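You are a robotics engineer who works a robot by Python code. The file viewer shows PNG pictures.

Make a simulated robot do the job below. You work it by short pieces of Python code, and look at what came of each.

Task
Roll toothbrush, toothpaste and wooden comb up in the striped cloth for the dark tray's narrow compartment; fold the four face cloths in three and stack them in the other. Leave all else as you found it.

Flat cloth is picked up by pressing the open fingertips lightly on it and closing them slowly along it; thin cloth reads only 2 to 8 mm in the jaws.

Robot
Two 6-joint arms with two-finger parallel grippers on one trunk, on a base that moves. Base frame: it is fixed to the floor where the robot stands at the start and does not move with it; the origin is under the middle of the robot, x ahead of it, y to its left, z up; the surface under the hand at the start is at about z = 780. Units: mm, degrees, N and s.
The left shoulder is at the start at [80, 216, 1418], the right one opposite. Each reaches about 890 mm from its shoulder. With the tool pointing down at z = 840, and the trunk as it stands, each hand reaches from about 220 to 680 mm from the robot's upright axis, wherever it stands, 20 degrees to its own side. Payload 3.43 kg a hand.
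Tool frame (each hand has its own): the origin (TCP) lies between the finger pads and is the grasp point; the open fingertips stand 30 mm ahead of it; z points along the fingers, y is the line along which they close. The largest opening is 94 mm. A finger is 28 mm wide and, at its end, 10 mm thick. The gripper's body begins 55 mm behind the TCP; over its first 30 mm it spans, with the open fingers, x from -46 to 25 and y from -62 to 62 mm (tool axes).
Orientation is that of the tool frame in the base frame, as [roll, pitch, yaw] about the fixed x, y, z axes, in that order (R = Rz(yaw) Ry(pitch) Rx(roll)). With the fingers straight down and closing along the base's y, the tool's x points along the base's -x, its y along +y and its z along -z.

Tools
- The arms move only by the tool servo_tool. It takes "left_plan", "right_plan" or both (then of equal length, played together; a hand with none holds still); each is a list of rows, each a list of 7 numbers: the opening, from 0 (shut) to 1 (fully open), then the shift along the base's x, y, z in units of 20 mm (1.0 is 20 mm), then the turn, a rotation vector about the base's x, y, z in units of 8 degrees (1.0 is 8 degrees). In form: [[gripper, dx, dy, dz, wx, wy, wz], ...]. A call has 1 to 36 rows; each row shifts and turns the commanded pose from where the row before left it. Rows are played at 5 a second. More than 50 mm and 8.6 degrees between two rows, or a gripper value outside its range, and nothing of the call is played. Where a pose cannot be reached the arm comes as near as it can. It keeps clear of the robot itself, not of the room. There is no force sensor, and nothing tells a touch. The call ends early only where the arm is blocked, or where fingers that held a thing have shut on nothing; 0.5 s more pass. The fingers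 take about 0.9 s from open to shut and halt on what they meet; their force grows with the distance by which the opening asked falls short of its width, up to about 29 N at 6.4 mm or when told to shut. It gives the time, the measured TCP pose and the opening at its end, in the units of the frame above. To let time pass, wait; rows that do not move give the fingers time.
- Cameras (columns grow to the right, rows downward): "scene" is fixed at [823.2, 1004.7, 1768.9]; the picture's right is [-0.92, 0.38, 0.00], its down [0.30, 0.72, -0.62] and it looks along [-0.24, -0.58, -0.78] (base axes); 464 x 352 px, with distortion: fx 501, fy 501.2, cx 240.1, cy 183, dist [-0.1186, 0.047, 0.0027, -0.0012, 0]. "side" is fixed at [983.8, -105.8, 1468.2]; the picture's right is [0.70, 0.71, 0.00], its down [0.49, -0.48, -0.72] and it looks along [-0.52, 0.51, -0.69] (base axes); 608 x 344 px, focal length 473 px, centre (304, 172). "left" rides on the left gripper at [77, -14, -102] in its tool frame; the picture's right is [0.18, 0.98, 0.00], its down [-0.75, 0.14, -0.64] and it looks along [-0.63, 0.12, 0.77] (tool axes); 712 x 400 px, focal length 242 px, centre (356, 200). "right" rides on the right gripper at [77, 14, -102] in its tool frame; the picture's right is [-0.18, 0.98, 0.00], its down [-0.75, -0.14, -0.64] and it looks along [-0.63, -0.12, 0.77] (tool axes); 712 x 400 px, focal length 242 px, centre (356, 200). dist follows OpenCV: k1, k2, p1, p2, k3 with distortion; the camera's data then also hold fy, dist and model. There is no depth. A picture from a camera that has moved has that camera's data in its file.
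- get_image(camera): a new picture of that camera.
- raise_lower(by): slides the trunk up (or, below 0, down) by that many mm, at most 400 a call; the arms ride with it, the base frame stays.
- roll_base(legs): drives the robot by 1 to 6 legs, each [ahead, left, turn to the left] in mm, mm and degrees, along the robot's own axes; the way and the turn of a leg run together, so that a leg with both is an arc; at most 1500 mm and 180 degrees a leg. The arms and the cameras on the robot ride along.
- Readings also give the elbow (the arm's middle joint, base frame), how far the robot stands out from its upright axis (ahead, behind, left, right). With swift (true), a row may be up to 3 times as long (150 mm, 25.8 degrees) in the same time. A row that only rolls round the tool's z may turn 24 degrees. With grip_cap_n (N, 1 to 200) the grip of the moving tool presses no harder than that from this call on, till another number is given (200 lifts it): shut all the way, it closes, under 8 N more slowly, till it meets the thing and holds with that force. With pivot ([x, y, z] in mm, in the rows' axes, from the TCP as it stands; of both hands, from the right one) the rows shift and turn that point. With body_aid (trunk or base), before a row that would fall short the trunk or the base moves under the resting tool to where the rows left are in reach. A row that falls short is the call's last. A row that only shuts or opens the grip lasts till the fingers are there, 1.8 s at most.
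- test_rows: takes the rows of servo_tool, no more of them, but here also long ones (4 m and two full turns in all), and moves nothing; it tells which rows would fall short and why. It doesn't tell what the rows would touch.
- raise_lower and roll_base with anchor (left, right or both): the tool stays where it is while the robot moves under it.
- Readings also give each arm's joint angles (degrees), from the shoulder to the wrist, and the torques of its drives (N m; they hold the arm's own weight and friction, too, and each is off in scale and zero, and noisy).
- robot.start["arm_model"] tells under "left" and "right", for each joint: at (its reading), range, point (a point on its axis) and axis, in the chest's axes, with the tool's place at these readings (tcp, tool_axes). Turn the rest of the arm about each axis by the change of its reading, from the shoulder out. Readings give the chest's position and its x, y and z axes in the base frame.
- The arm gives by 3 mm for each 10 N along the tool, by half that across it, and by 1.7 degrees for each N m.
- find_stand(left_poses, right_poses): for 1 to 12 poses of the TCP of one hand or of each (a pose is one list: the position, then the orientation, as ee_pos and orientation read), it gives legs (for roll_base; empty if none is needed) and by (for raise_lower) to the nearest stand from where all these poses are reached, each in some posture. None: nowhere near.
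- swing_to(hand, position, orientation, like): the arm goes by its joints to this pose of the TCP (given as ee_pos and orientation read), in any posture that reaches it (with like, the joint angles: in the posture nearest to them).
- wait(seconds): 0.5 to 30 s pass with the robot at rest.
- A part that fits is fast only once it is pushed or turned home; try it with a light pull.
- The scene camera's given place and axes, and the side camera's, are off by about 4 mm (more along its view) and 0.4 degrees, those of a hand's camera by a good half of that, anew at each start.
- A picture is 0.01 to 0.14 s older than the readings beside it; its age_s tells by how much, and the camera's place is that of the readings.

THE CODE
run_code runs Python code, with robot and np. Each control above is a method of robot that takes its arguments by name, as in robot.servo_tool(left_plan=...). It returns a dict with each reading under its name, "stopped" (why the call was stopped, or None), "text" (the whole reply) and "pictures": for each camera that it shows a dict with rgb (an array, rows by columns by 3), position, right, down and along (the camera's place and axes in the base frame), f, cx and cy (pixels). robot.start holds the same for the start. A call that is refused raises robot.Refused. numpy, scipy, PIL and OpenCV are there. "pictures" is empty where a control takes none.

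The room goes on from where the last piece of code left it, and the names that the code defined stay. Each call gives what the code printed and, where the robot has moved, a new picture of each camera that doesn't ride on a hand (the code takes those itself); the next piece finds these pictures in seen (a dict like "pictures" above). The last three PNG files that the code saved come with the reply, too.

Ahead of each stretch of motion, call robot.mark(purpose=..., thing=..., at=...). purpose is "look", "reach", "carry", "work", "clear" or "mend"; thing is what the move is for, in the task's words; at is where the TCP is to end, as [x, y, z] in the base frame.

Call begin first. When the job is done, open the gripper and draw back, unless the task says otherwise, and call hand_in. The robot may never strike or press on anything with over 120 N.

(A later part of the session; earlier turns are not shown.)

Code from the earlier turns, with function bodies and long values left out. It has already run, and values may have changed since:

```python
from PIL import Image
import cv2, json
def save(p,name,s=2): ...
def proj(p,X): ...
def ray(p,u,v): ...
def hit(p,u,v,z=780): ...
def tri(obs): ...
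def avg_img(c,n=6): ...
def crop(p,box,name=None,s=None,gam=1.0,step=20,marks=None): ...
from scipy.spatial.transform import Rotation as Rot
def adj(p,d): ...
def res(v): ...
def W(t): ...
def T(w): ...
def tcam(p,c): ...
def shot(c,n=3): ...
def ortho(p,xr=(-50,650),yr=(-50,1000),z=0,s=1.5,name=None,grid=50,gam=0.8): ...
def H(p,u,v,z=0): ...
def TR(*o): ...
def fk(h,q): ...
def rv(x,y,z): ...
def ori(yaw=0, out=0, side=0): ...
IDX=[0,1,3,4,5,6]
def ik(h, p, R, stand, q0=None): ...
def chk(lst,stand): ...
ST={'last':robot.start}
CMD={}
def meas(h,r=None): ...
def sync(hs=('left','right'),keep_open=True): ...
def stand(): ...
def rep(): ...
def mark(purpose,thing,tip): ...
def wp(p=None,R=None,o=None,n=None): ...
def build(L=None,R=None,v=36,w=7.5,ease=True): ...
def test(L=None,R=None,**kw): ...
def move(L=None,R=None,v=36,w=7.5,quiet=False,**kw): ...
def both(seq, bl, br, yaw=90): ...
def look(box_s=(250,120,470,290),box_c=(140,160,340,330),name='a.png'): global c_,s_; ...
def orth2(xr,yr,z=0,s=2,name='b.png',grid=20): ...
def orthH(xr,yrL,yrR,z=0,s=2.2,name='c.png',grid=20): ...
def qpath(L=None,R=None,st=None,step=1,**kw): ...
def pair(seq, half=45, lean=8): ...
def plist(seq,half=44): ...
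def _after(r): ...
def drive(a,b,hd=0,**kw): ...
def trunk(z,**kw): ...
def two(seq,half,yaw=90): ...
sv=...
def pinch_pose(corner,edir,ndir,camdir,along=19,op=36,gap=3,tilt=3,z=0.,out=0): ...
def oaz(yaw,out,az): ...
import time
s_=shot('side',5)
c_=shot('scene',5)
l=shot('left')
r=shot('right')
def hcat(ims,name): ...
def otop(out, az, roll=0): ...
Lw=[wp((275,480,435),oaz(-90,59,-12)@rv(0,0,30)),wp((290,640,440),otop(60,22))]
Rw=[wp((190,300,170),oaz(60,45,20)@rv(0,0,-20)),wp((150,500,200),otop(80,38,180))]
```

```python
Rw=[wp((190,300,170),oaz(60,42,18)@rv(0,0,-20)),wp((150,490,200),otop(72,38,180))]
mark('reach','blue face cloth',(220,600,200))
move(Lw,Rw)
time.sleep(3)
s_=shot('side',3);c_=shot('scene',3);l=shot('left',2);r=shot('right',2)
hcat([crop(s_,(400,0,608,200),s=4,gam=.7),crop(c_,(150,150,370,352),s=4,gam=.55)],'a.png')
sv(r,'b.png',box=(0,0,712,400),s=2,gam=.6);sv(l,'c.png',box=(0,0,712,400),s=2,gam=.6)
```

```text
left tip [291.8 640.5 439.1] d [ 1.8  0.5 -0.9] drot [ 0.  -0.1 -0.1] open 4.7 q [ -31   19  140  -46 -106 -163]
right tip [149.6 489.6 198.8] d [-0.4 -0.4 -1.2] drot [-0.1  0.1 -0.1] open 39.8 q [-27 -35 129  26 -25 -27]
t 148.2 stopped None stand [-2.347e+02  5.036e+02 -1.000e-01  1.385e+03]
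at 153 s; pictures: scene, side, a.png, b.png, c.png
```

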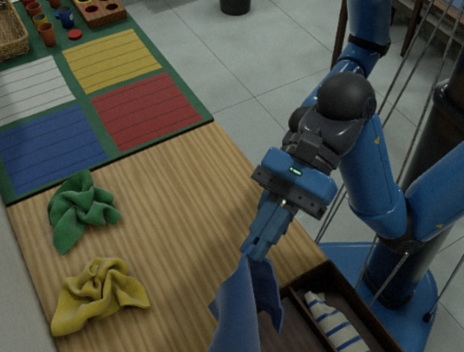

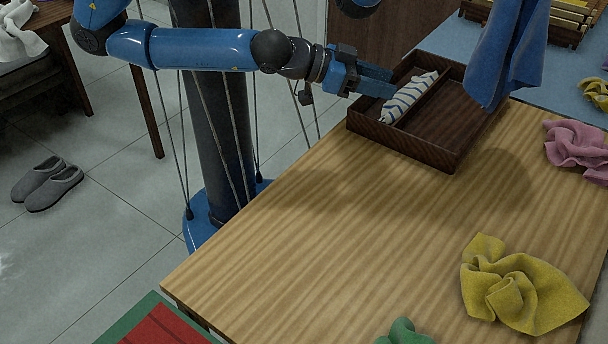

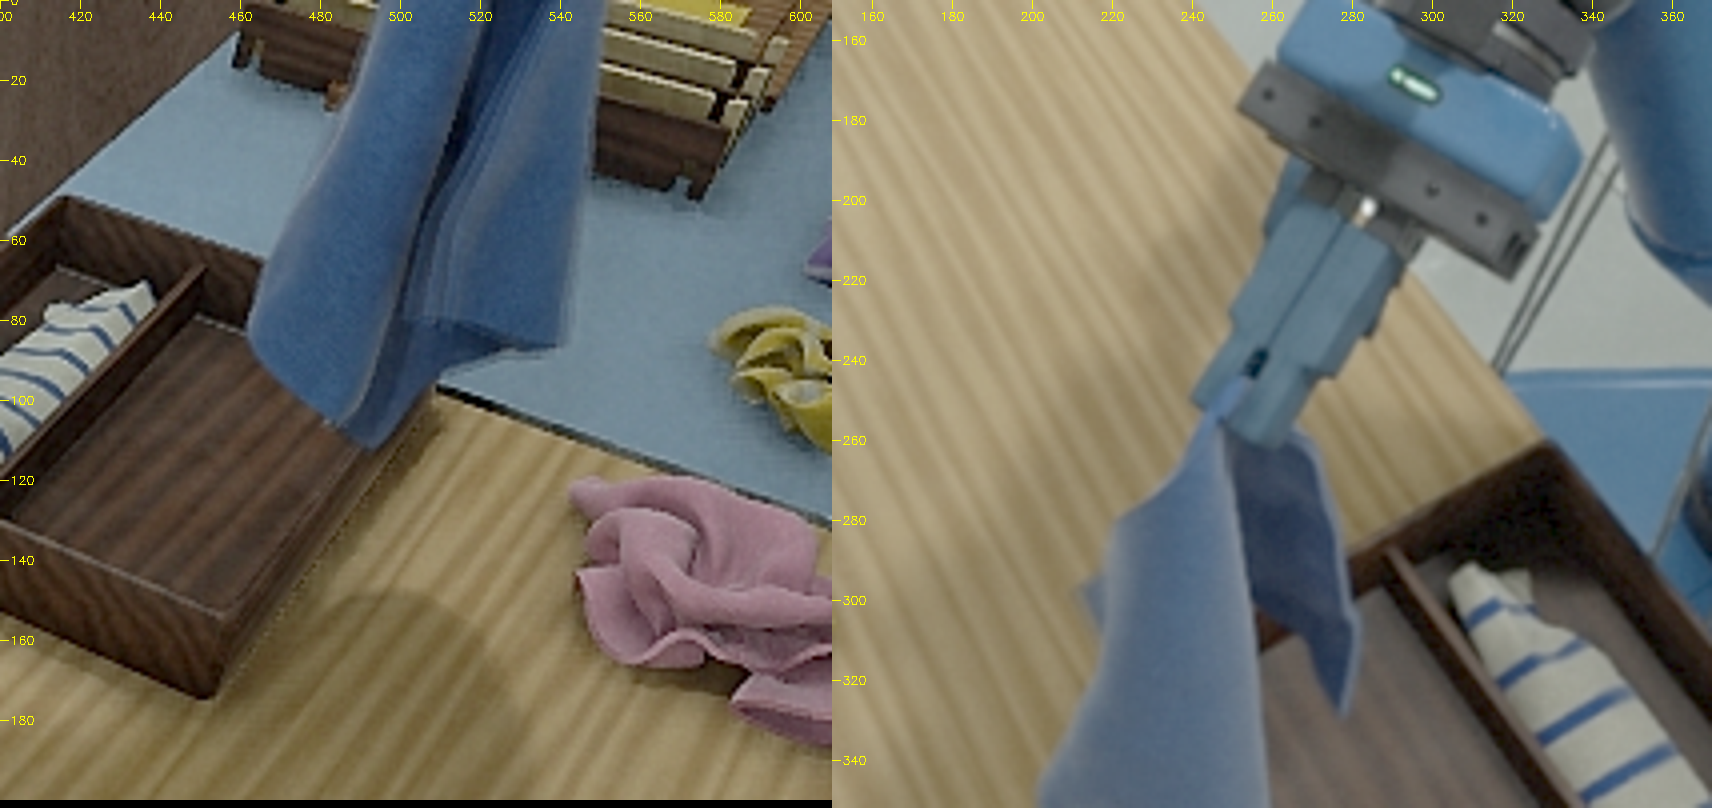

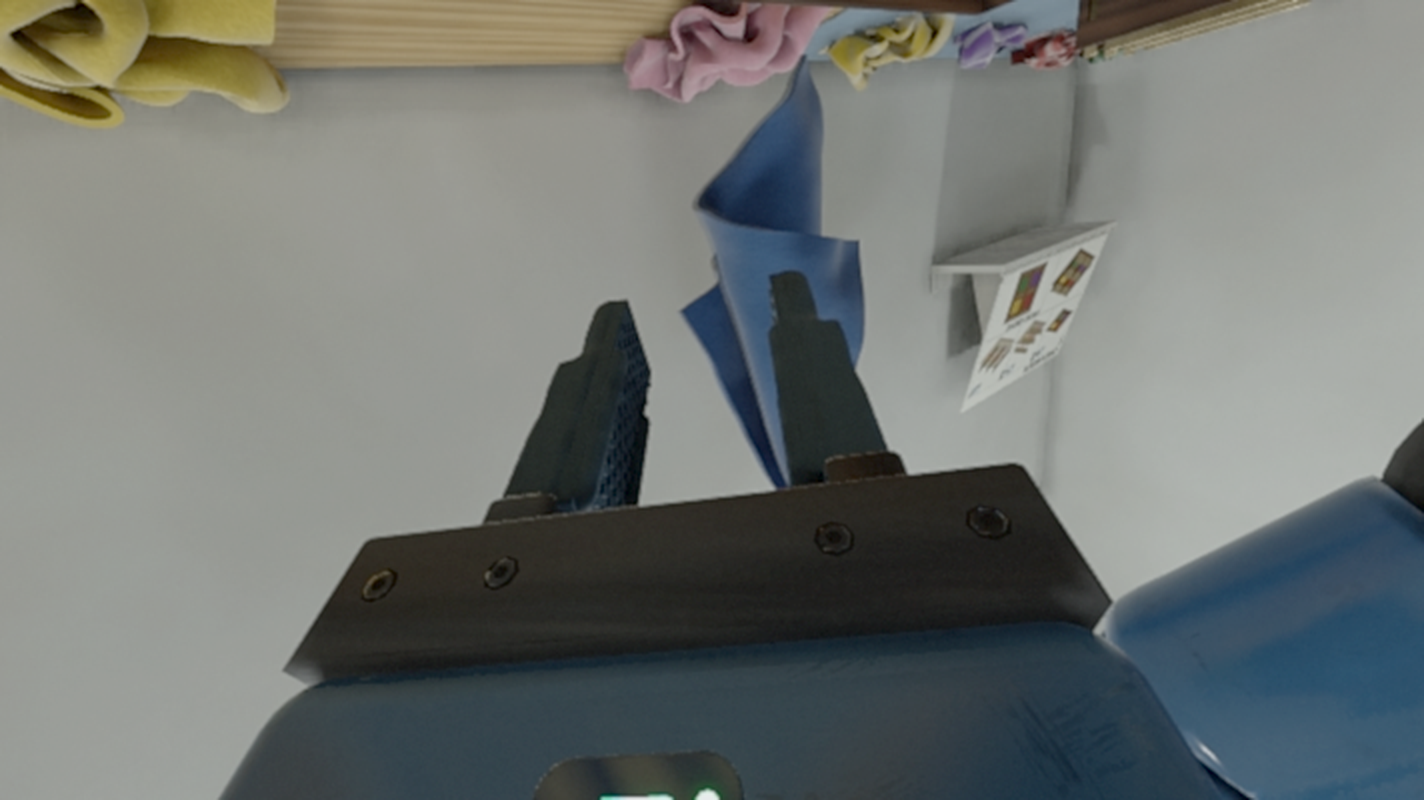

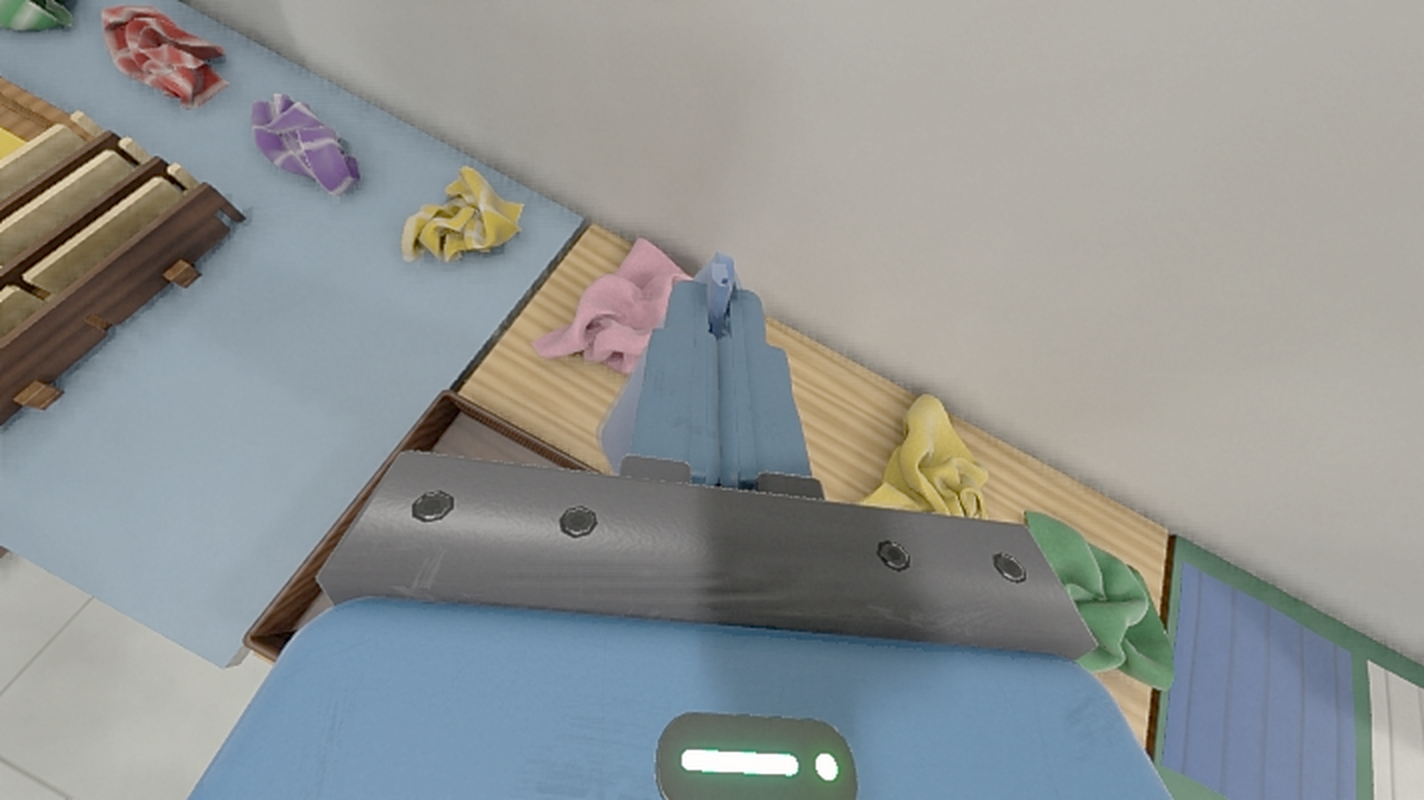

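```python
robot.wait(seconds=2)
s_=shot('side',3);c_=shot('scene',3);r=shot('right',3)
hcat([crop(r,(320,20,460,260),s=4,gam=.6),crop(c_,(230,240,310,352),s=7,gam=.5),crop(s_,(450,0,560,125),s=6,gam=.7)],'a.png')
```

```text
at 159 s; pictures: scene, side, a.png
```

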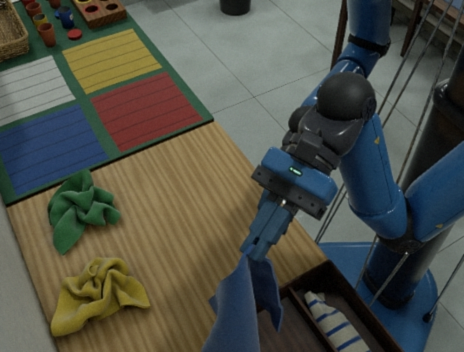

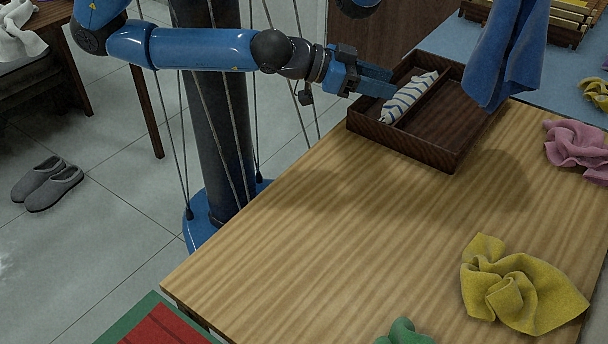

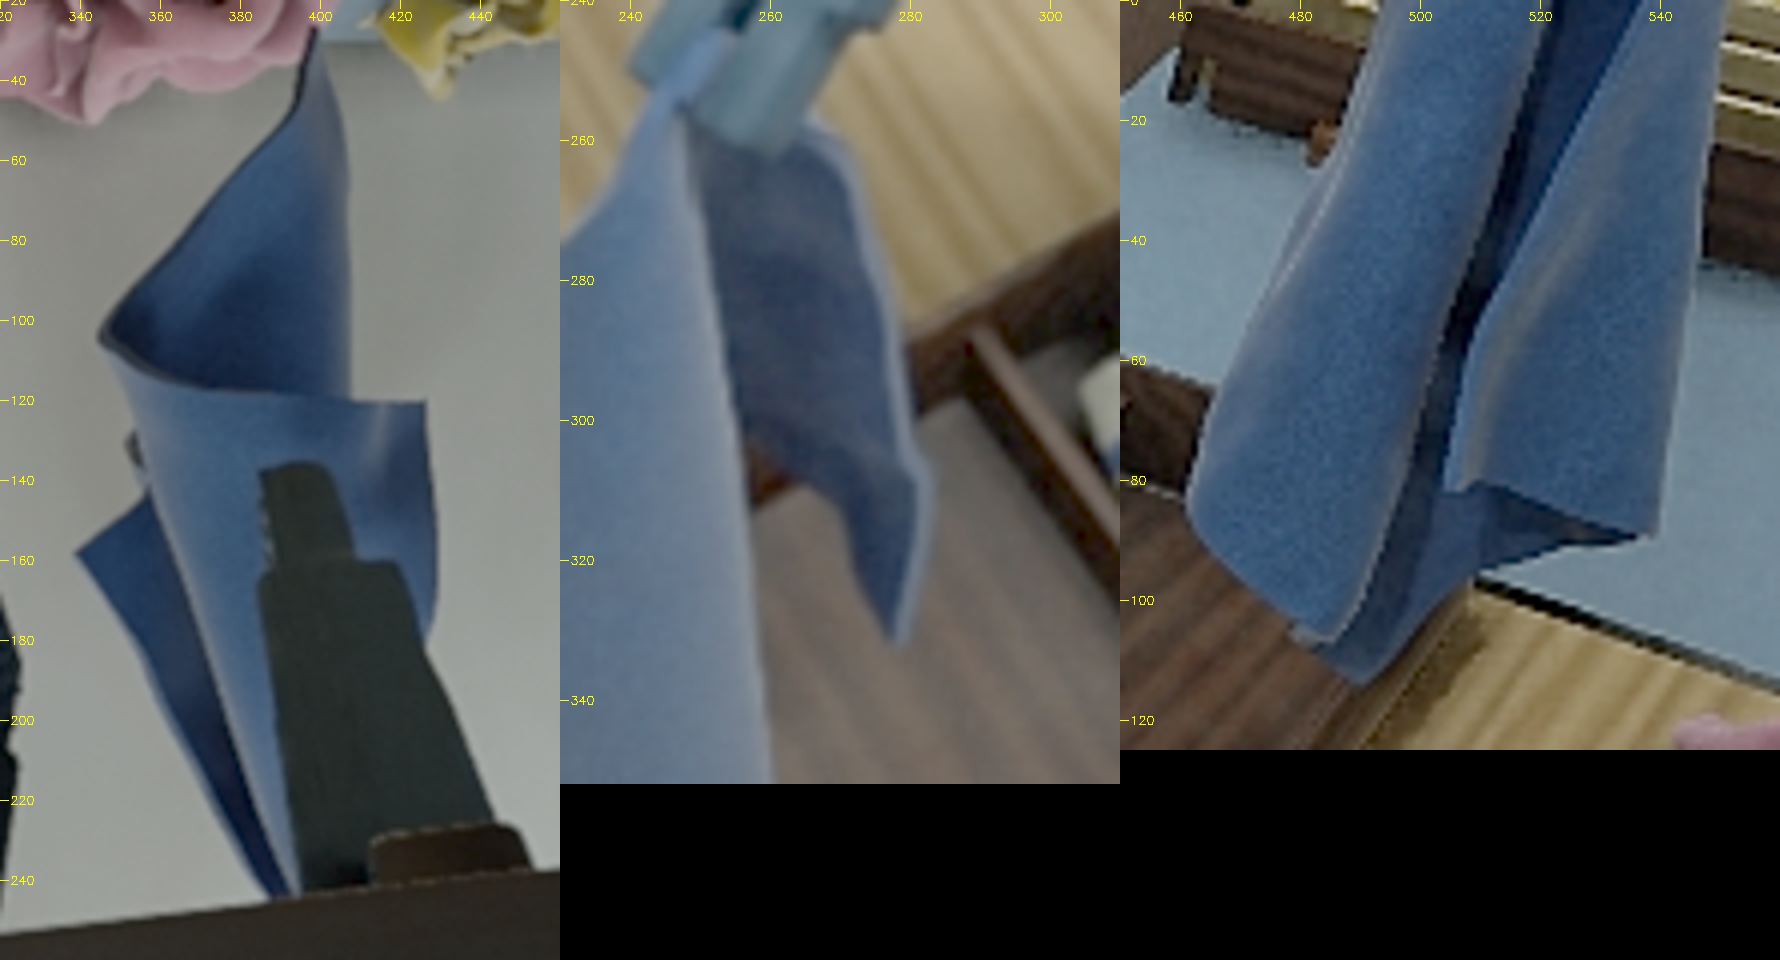

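```python
print('C2',TR((r,426.5,120.5),(c_,278,332)))
print('C3',TR((r,398,27),(s_,490,113.5)))
print('C4',TR((r,339,158),(s_,505,82)), TR((r,339,158),(s_,539.5,89)))
print('fold',TR((r,345,105),(s_,461.5,84)),TR((r,345,105),(s_,483,107)))
def epi(p,uv,q,zs):
    for z in zs:
        X=hit(p,*uv,z); print(z,np.round(X),np.round(proj(q,X)))
def epid(p,uv,qs,ds):
    for d in ds:
        X=p['position']+d*ray(p,*uv); print(d,np.round(X),[np.round(proj(q,X)) for q in qs])
epid(r,(400,120),[c_,s_],range(230,340,15))
print();epid(r,(429,160),[c_,s_],range(230,340,15))
```

```text
C2 (array([248. , 666.9, 201.8]), array([0.8, 0.8]))
C3 (array([296.7, 682.1,  84.1]), array([0.3, 0.3]))
C4 (array([323.8, 572. , 231.5]), array([0.5, 0.5])) (array([375.7, 594.8, 235.3]), array([8.7, 8.7]))
fold (array([255.2, 566. , 181.3]), array([18.3, 18.3])) (array([299.1, 580.5, 163.8]), array([2.1, 2.1]))
230 [191. 568. 187.] [array([274., 275.]), array([431.,  80.])]
245 [202. 579. 188.] [array([272., 282.]), array([438.,  79.])]
260 [213. 589. 189.] [array([270., 289.]), array([446.,  78.])]
275 [224. 599. 190.] [array([268., 296.]), array([453.,  77.])]
290 [235. 610. 192.] [array([266., 303.]), array([461.,  76.])]
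305 [246. 620. 193.] [array([264., 311.]), array([468.,  74.])]
320 [256. 630. 194.] [array([262., 319.]), array([476.,  73.])]
335 [267. 641. 195.] [array([260., 326.]), array([483.,  72.])]

230 [171. 579. 224.] [array([288., 264.]), array([427.,  57.])]
245 [181. 590. 228.] [array([288., 270.]), array([434.,  54.])]
260 [190. 601. 232.] [array([287., 277.]), array([442.,  52.])]
275 [200. 612. 235.] [array([286., 283.]), array([449.,  49.])]
290 [209. 623. 239.] [array([285., 290.]), array([457.,  47.])]
305 [219. 634. 243.] [array([284., 297.]), array([464.,  44.])]
320 [228. 645. 247.] [array([283., 304.]), array([472.,  42.])]
335 [238. 656. 250.] [array([282., 311.]), array([479.,  39.])]
at 159 s; pictures: none, as the robot has not moved
```

```python
def curve_pt(p,uv,q,poly,ds=np.arange(120,1300,1.)):
    X=p['position']+ds[:,None]*ray(p,*uv); U=proj(q,X); poly=np.array(poly,float)
    pts=np.vstack([a+(b-a)*np.linspace(0,1,60)[:,None] for a,b in zip(poly[:-1],poly[1:])])
    d=np.linalg.norm(U[:,None]-pts[None],axis=2).min(1); i=d.argmin(); return np.round(X[i],1),round(d[i],1)
Es=[(505,82),(507,62),(513,50),(520,39),(536,0)]
for uv in [(347,171),(355,184),(372,216)]: print(curve_pt(r,uv,s_,Es))
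Bs=[(505,82),(511,80),(525,85),(539.5,89)]
for uv in [(348,151),(356,145)]: print(curve_pt(r,uv,s_,Bs))
print(H(s_,539.5,89,185),H(s_,539.5,89,170),H(s_,539.5,89,200))
Fs=[(483,107),(492,90),(502,60),(512,25)]
for uv in [(354,130),(360,160),(372,200)]: print('mid fold',curve_pt(r,uv,s_,Fs))
```

```text
(array([317.7, 577.5, 251.7]), np.float64(0.2))
(array([315.6, 585.3, 273.5]), np.float64(0.2))
(array([319.8, 608.4, 336.7]), np.float64(0.0))
(array([329.2, 592.1, 227.1]), np.float64(0.2))
(array([325.8, 605.2, 221.3]), np.float64(1.2))
[371.5 666.2 185. ] [368.8 692.3 170. ] [374.2 640.1 200. ]
mid fold (array([303.2, 591.5, 197.7]), np.float64(0.0))
mid fold (array([303.3, 592.9, 238.6]), np.float64(0.3))
mid fold (array([299.9, 599.7, 300.7]), np.float64(0.1))
at 159 s; pictures: none, as the robot has not moved
```

```python
Rg=otop(75,72,180); d=Rg[:,2]; tip=np.array([326.,596,242])
Rw=[wp((250,475,245),otop(74,58,180),30),wp(tip-52*d,Rg,28)]
qpath(None,Rw);t=test(None,Rw+[wp(tip)])
def marks(p,pts,im,s,o=(0,0)):
    for X in pts:
        u,v=proj(p,np.array(X,float)); cv2.circle(im,(int((u-o[0])*s),int((v-o[1])*s)),4,(255,0,255),-1)
    return im
if 'every row' in t:
    mark('reach','blue face cloth',tip)
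    move(None,Rw)
    s_=shot('side',2);r=shot('right',2)
    hcat([crop(r,(240,0,480,270),s=4,gam=.6,marks=[tip,(324,572,231)]),crop(s_,(430,0,560,125),s=6,gam=.7,marks=[tip,(324,572,231)])],'a.png')
```

```text
right maxerr 0.0 at 4 qmin [-14 -29 101  47 -73 -65] qmax [  1   8 129  67 -40 -50]
rows 9
every row is in reach
left tip [291.1 640.  439.6] d [ 1.1 -0.  -0.4] drot [ 0.1 -0.2 -0.1] open 4.7 q [ -31   19  140  -46 -106 -163]
right tip [309.  547.8 254.9] d [-1.5 -0.4 -0.5] drot [-0.  -0.1  0.2] open 26.9 q [ -6   8 101  67 -73 -65]
t 160.9 stopped None stand [-2.3550e+02  5.0310e+02 -1.0000e-01  1.3851e+03]
at 161 s; pictures: scene, side, a.png
```

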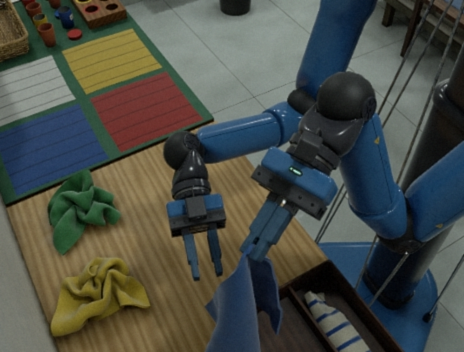

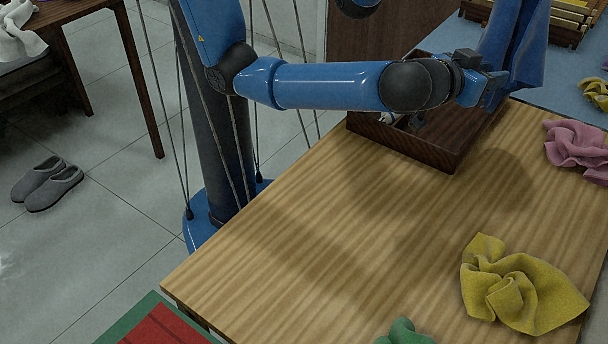

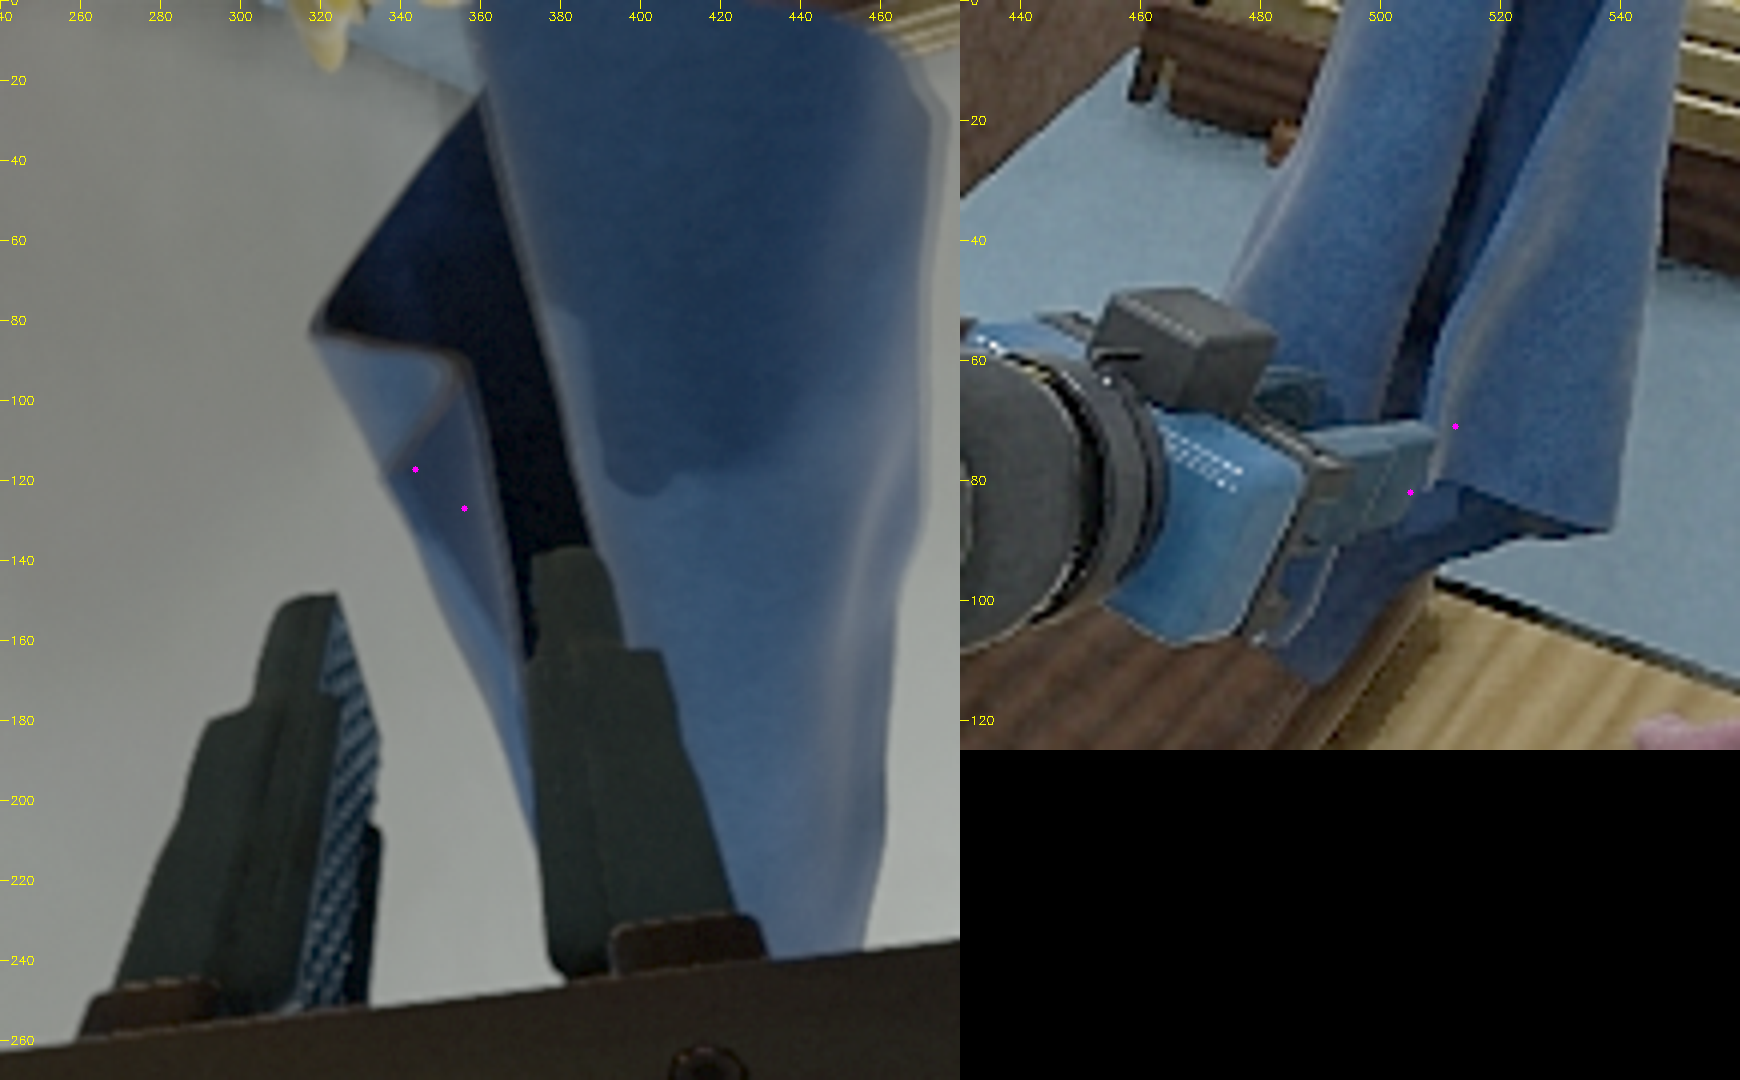

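```python
time.sleep(3.5)
s_=shot('side',2);r=shot('right',2);c_=shot('scene',2)
hcat([crop(r,(290,0,420,240),s=4,gam=.6),crop(s_,(480,30,550,125),s=8,gam=.7),crop(c_,(190,260,260,352),s=8,gam=.6)],'a.png')
print(robot.get_image(camera='side').get('t'))
```

```text
None
at 164 s; pictures: a.png
```

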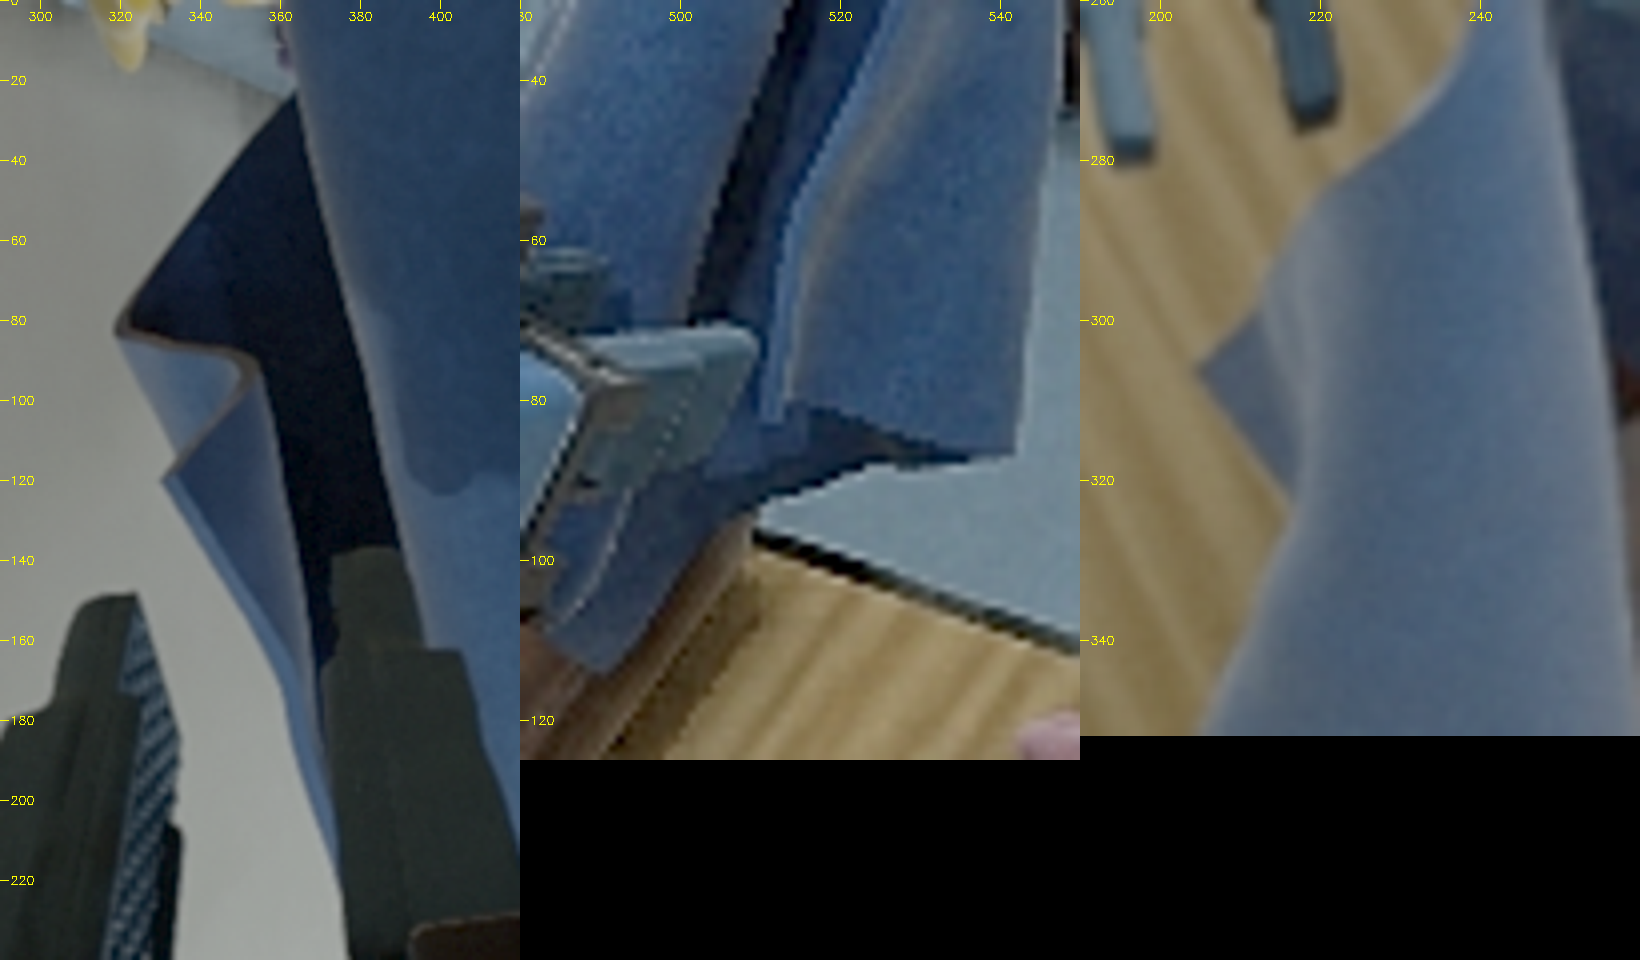

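```python
C,res_=TR((r,330.5,120),(c_,204.5,306.3),(s_,511,82.5)); print(C,res_)
print(curve_pt(r,(348,147),s_,[(511,82),(513,60),(520,45),(527,30)]))
print(curve_pt(r,(353,90),s_,[(511,82.5),(517,80.5),(530,85),(541,86)]))
```

```text
[334.9 576.2 231.4] [1.5 1.2 1.7]
(array([327.7, 577.7, 252.7]), np.float64(0.2))
(array([327.4, 605.9, 215.5]), np.float64(0.8))
at 164 s; pictures: none, as the robot has not moved
```

```python
Rg=otop(75,80,180); tip=np.array([330.,599,241])
mark('reach','blue face cloth',tip)
move(None,[wp(tip-30*Rg[:,2],Rg,32,2),wp(tip,n=2)],quiet=True)
move(None,[wp(o=0,n=1),wp(n=1)])
s_=shot('side',1);r=shot('right',1);c_=shot('scene',1)
hcat([crop(r,(250,0,470,270),s=4,gam=.6),crop(c_,(170,230,290,352),s=7,gam=.6)],'a.png')
```

```text
left tip [292.  640.5 439.1] d [ 2.   0.5 -0.9] drot [-0.  -0.1 -0.2] open 4.7 q [ -31   19  140  -46 -106 -163]
right tip [328.5 598.4 240.2] d [-1.5 -0.6 -0.8] drot [ 0.1 -0.  -0.1] open 2.7 q [-11  16  87  70 -74 -71]
t 166.8 stopped None stand [-2.346e+02  5.037e+02 -1.000e-01  1.385e+03]
at 167 s; pictures: scene, side, a.png
```

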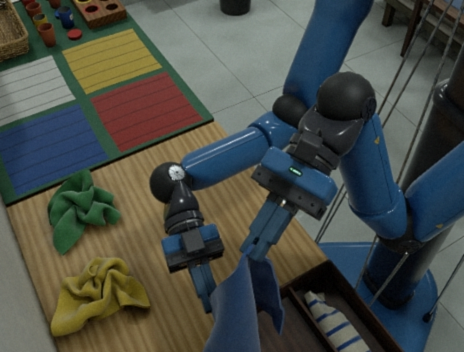

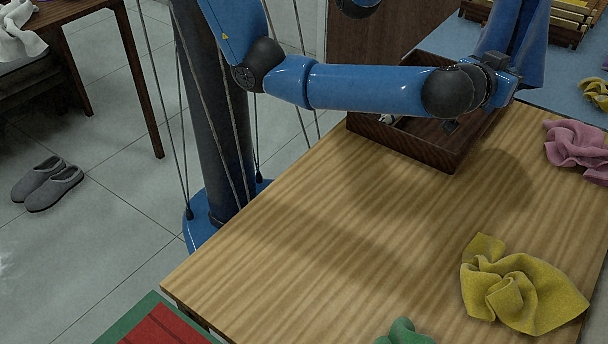

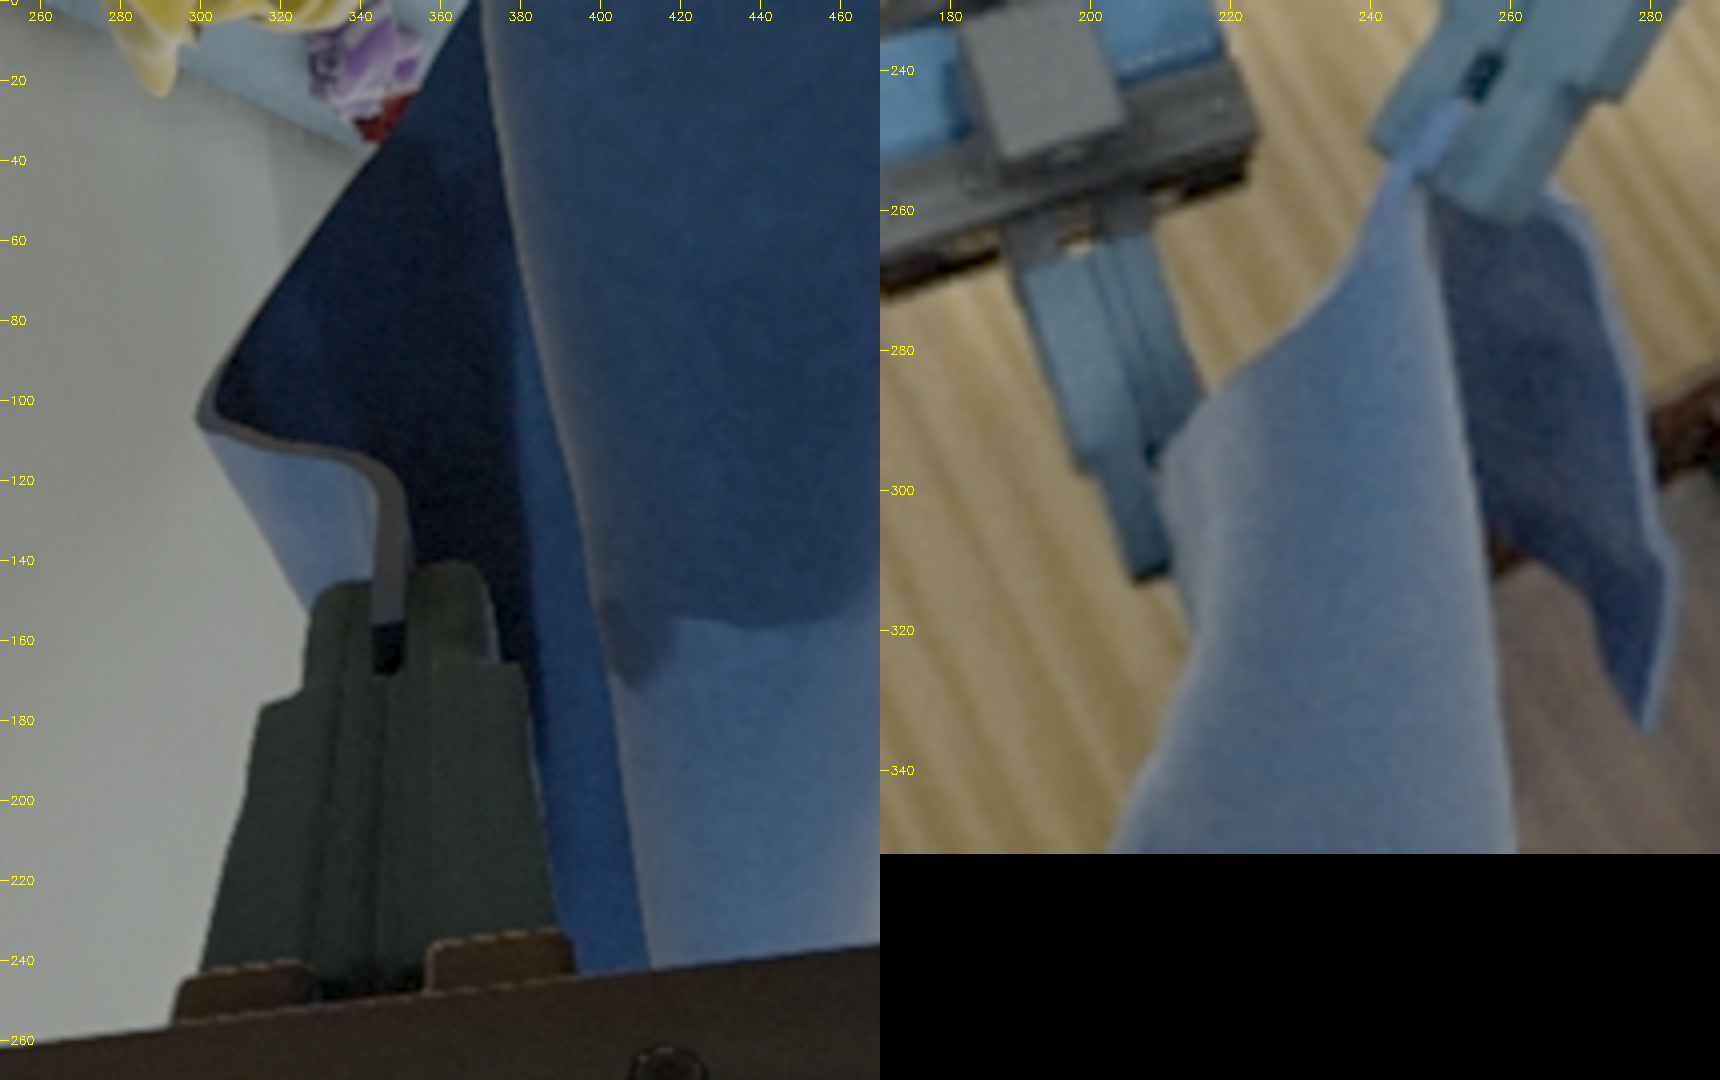

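```python
def slerp(A,B,f): return Rot.from_rotvec(f*Rot.from_matrix(B@A.T).as_rotvec()).as_matrix()@A
A=CMD['right'][1];B=ori(90,50)
Lw=[wp((285,565,430),otop(60,-16)),wp((268,475,385),otop(57,-54)),wp((255,405,335),otop(55,-85))]
Rw=[wp((305,450,285),slerp(A,B,.35)),wp((272,290,322),slerp(A,B,.7)),wp((255,190,335),B)]
qpath(Lw,Rw);t=test(Lw,Rw)
out=build(Lw,Rw); print([int(np.linalg.norm(a[0]-b[0])) for a,b in zip(out['left'][1],out['right'][1])])
if 'every row' in t:
    mark('carry','blue face cloth',(255,300,335))
    move(Lw,Rw)
    time.sleep(3)
    s_=shot('side',2);c_=shot('scene',2);l=shot('left',1);r=shot('right',1)
    hcat([crop(s_,(290,20,530,300),s=4,gam=.7),crop(c_,(80,20,300,300),s=4,gam=.6)],'a.png')
    Image.fromarray((255*(np.vstack([l['rgb'],r['rgb']])/255.)**.7).astype(np.uint8)).resize((1068,1200)).save('b.png')
```

```text
left maxerr 151.2 at 16 qmin [ -30   13  125  -40 -113 -172] qmax [ -20   25  147   45  -99 -165]
right maxerr 0.0 at 3 qmin [  -9    1   93   18 -107 -103] qmax [ 23  14 145  65 -77 -66]
rows 17
left hand would fall short: row 5, 6, 7, 8, 9, 10, 11, 12, 13, 14, 15, 16, 17 (row 5: joint 3, 6 at its end (1 is at the shoulder); short by 9.0 mm and 6.0 degrees; the last pose is in reach with the trunk moved by -50.0 mm; with body_aid the robot looks for a place from which the rows are in reach)
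[201, 196, 192, 189, 187, 186, 185, 185, 186, 188, 191, 195, 199, 203, 207, 211, 215]
at 167 s; pictures: scene, side
```

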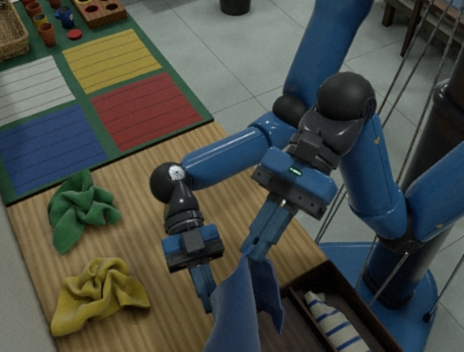

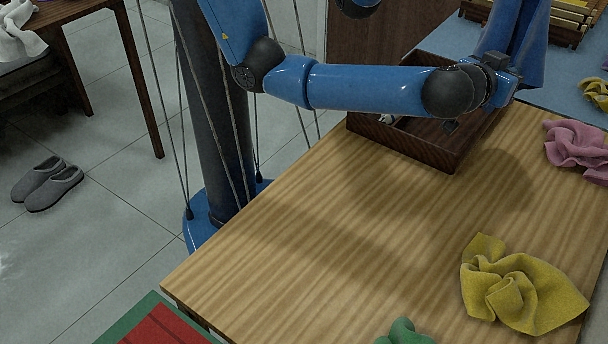

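```python
Lw=[wp((290,565,425),otop(60,10)),wp((275,475,380),otop(56,-4)),wp((265,405,335),otop(52,-12))]
Rw=[wp((305,450,285),slerp(A,B,.35)),wp((282,290,322),slerp(A,B,.7)),wp((270,190,335),B)]
qpath(Lw,Rw);t=test(Lw,Rw)
out=build(Lw,Rw); print([int(np.linalg.norm(a[0]-b[0])) for a,b in zip(out['left'][1],out['right'][1])])
if 'every row' in t:
    mark('carry','blue face cloth',(265,300,335))
    move(Lw,Rw)
    time.sleep(3)
    s_=shot('side',2);c_=shot('scene',2);l=shot('left',1);r=shot('right',1)
    hcat([crop(s_,(290,20,530,300),s=4,gam=.7),crop(c_,(80,20,300,300),s=4,gam=.6)],'a.png')
    Image.fromarray((255*(np.vstack([l['rgb'],r['rgb']])/255.)**.7).astype(np.uint8)).resize((1068,1200)).save('b.png')
```

```text
left maxerr 0.0 at 9 qmin [ -49   15  124  -45 -106 -163] qmax [ -32   19  140  -28  -93 -157]
right maxerr 0.0 at 12 qmin [  -9    3   95   17 -107 -102] qmax [ 22  14 143  64 -77 -66]
rows 14
every row is in reach
[200, 193, 187, 183, 181, 181, 181, 184, 188, 194, 199, 204, 210, 215]
left tip [266.2 405.3 334.5] d [ 1.2  0.3 -0.5] drot [ 0.1 -0.1 -0. ] open 4.7 q [ -49   15  124  -28  -93 -157]
right tip [269.3 189.6 333.9] d [-0.7 -0.4 -1.1] drot [0.2 0.  0.1] open 2.7 q [  22    2  143   17  -98 -102]
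t 170.9 stopped None stand [-2.348e+02  5.033e+02 -1.000e-01  1.385e+03]
at 173 s; pictures: scene, side, a.png, b.png
```

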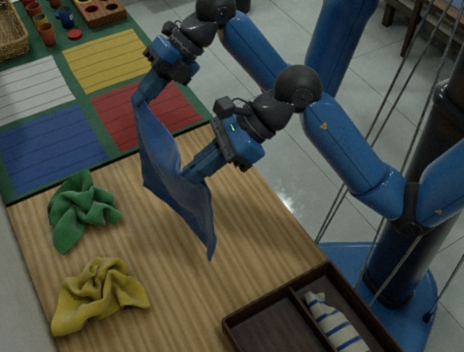

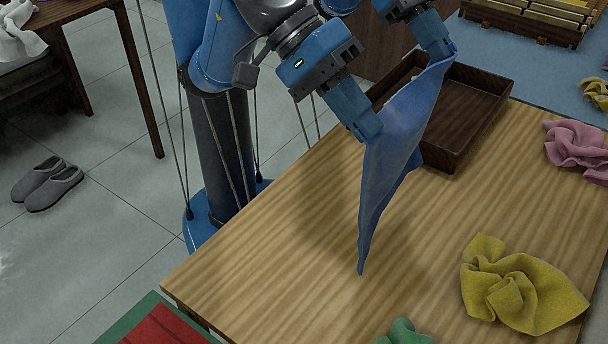

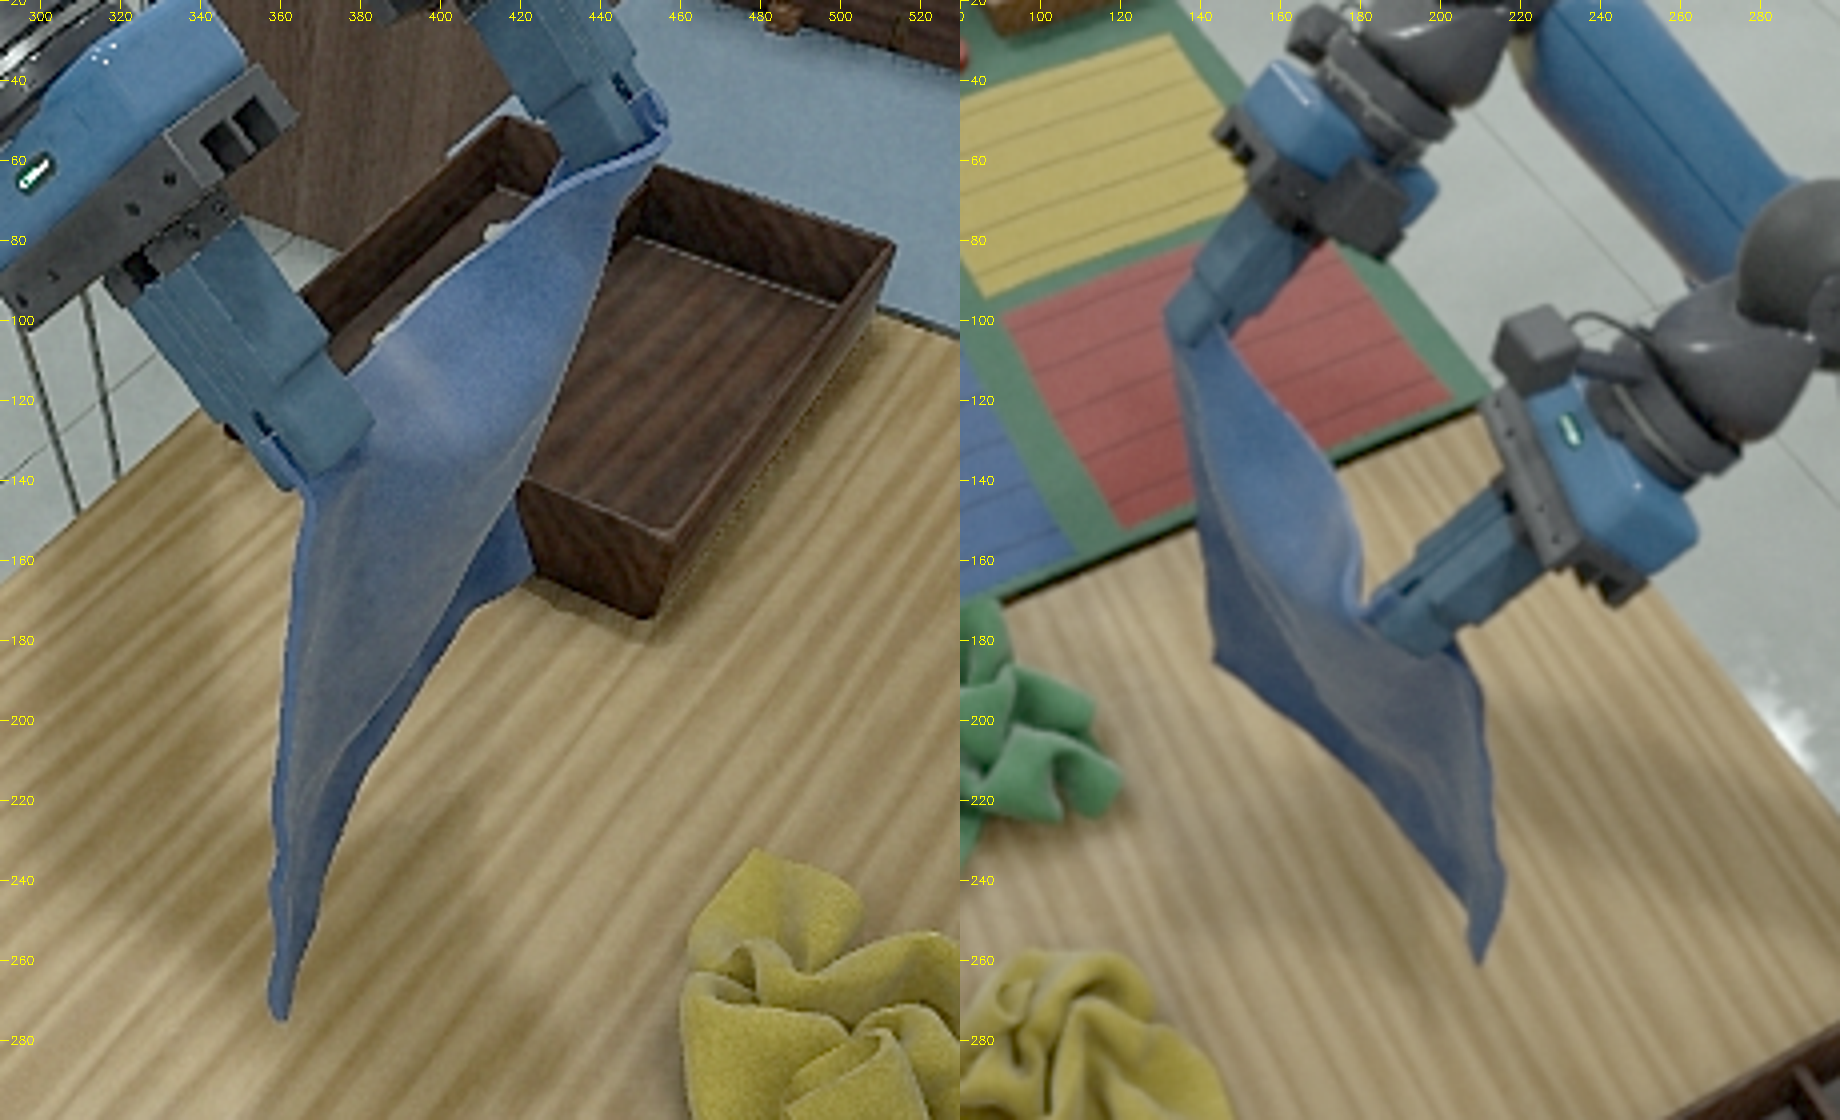

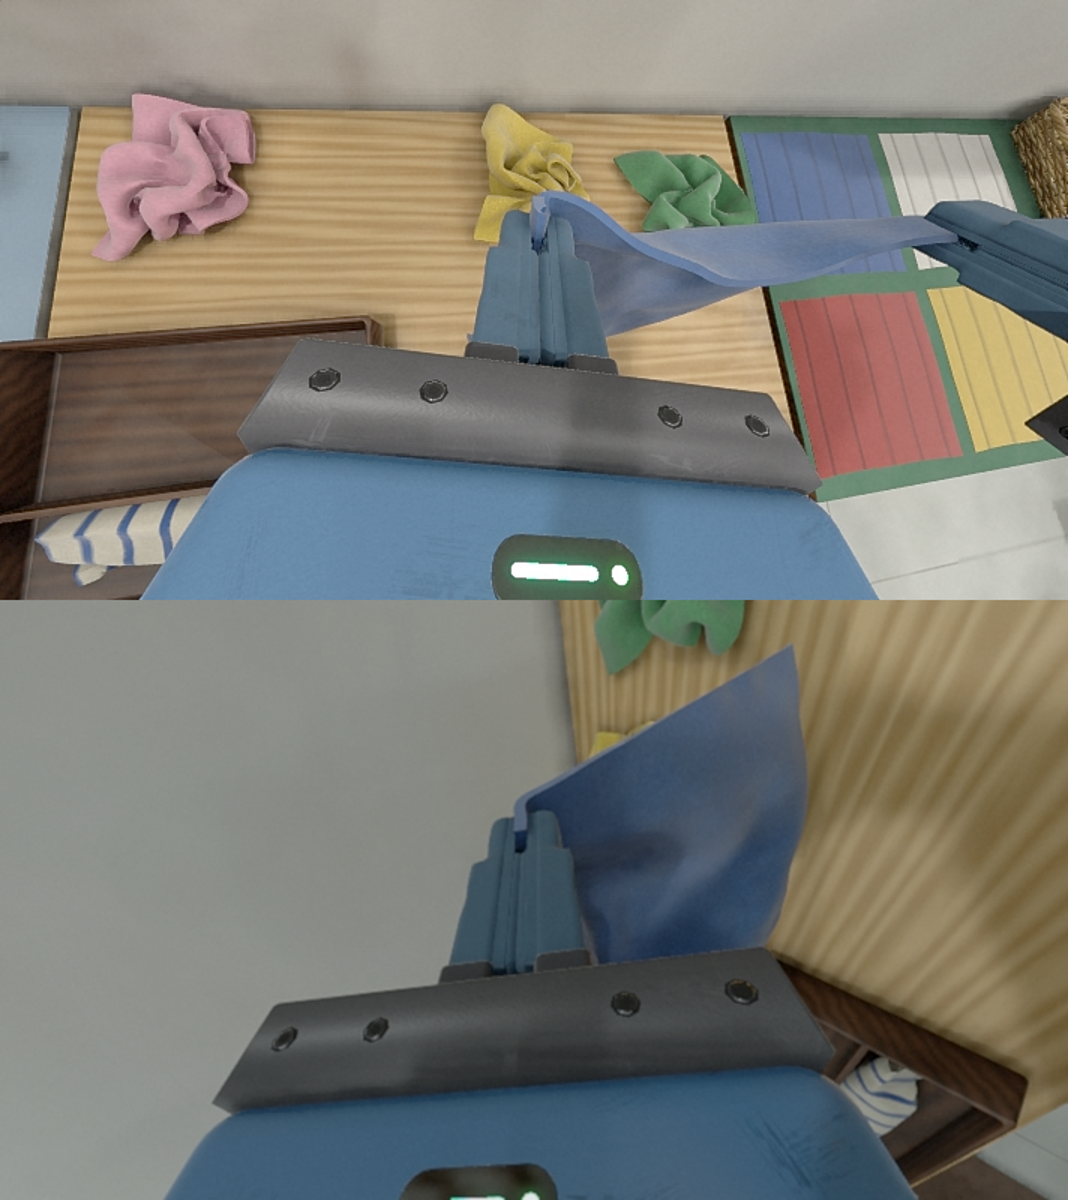

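```python
a=TR((s_,360,275),(c_,143.3,185),(r,529,30.5));b=TR((s_,423,164),(c_,209.8,261.3));print(a,b,np.linalg.norm(a[0]-b[0]))
print('top mid',curve_pt(l,(485,188),s_,[(378,113),(400,92),(420,74),(432,66)]))
```

```text
(array([286.3, 171.2,  78.8]), array([0.9, 0.9, 1.4])) (array([256.2, 437.1,  96.7]), array([1.1, 1.1])) 268.1962527702429
top mid (array([244.7, 310.9, 323.3]), np.float64(0.1))
at 173 s; pictures: none, as the robot has not moved
```

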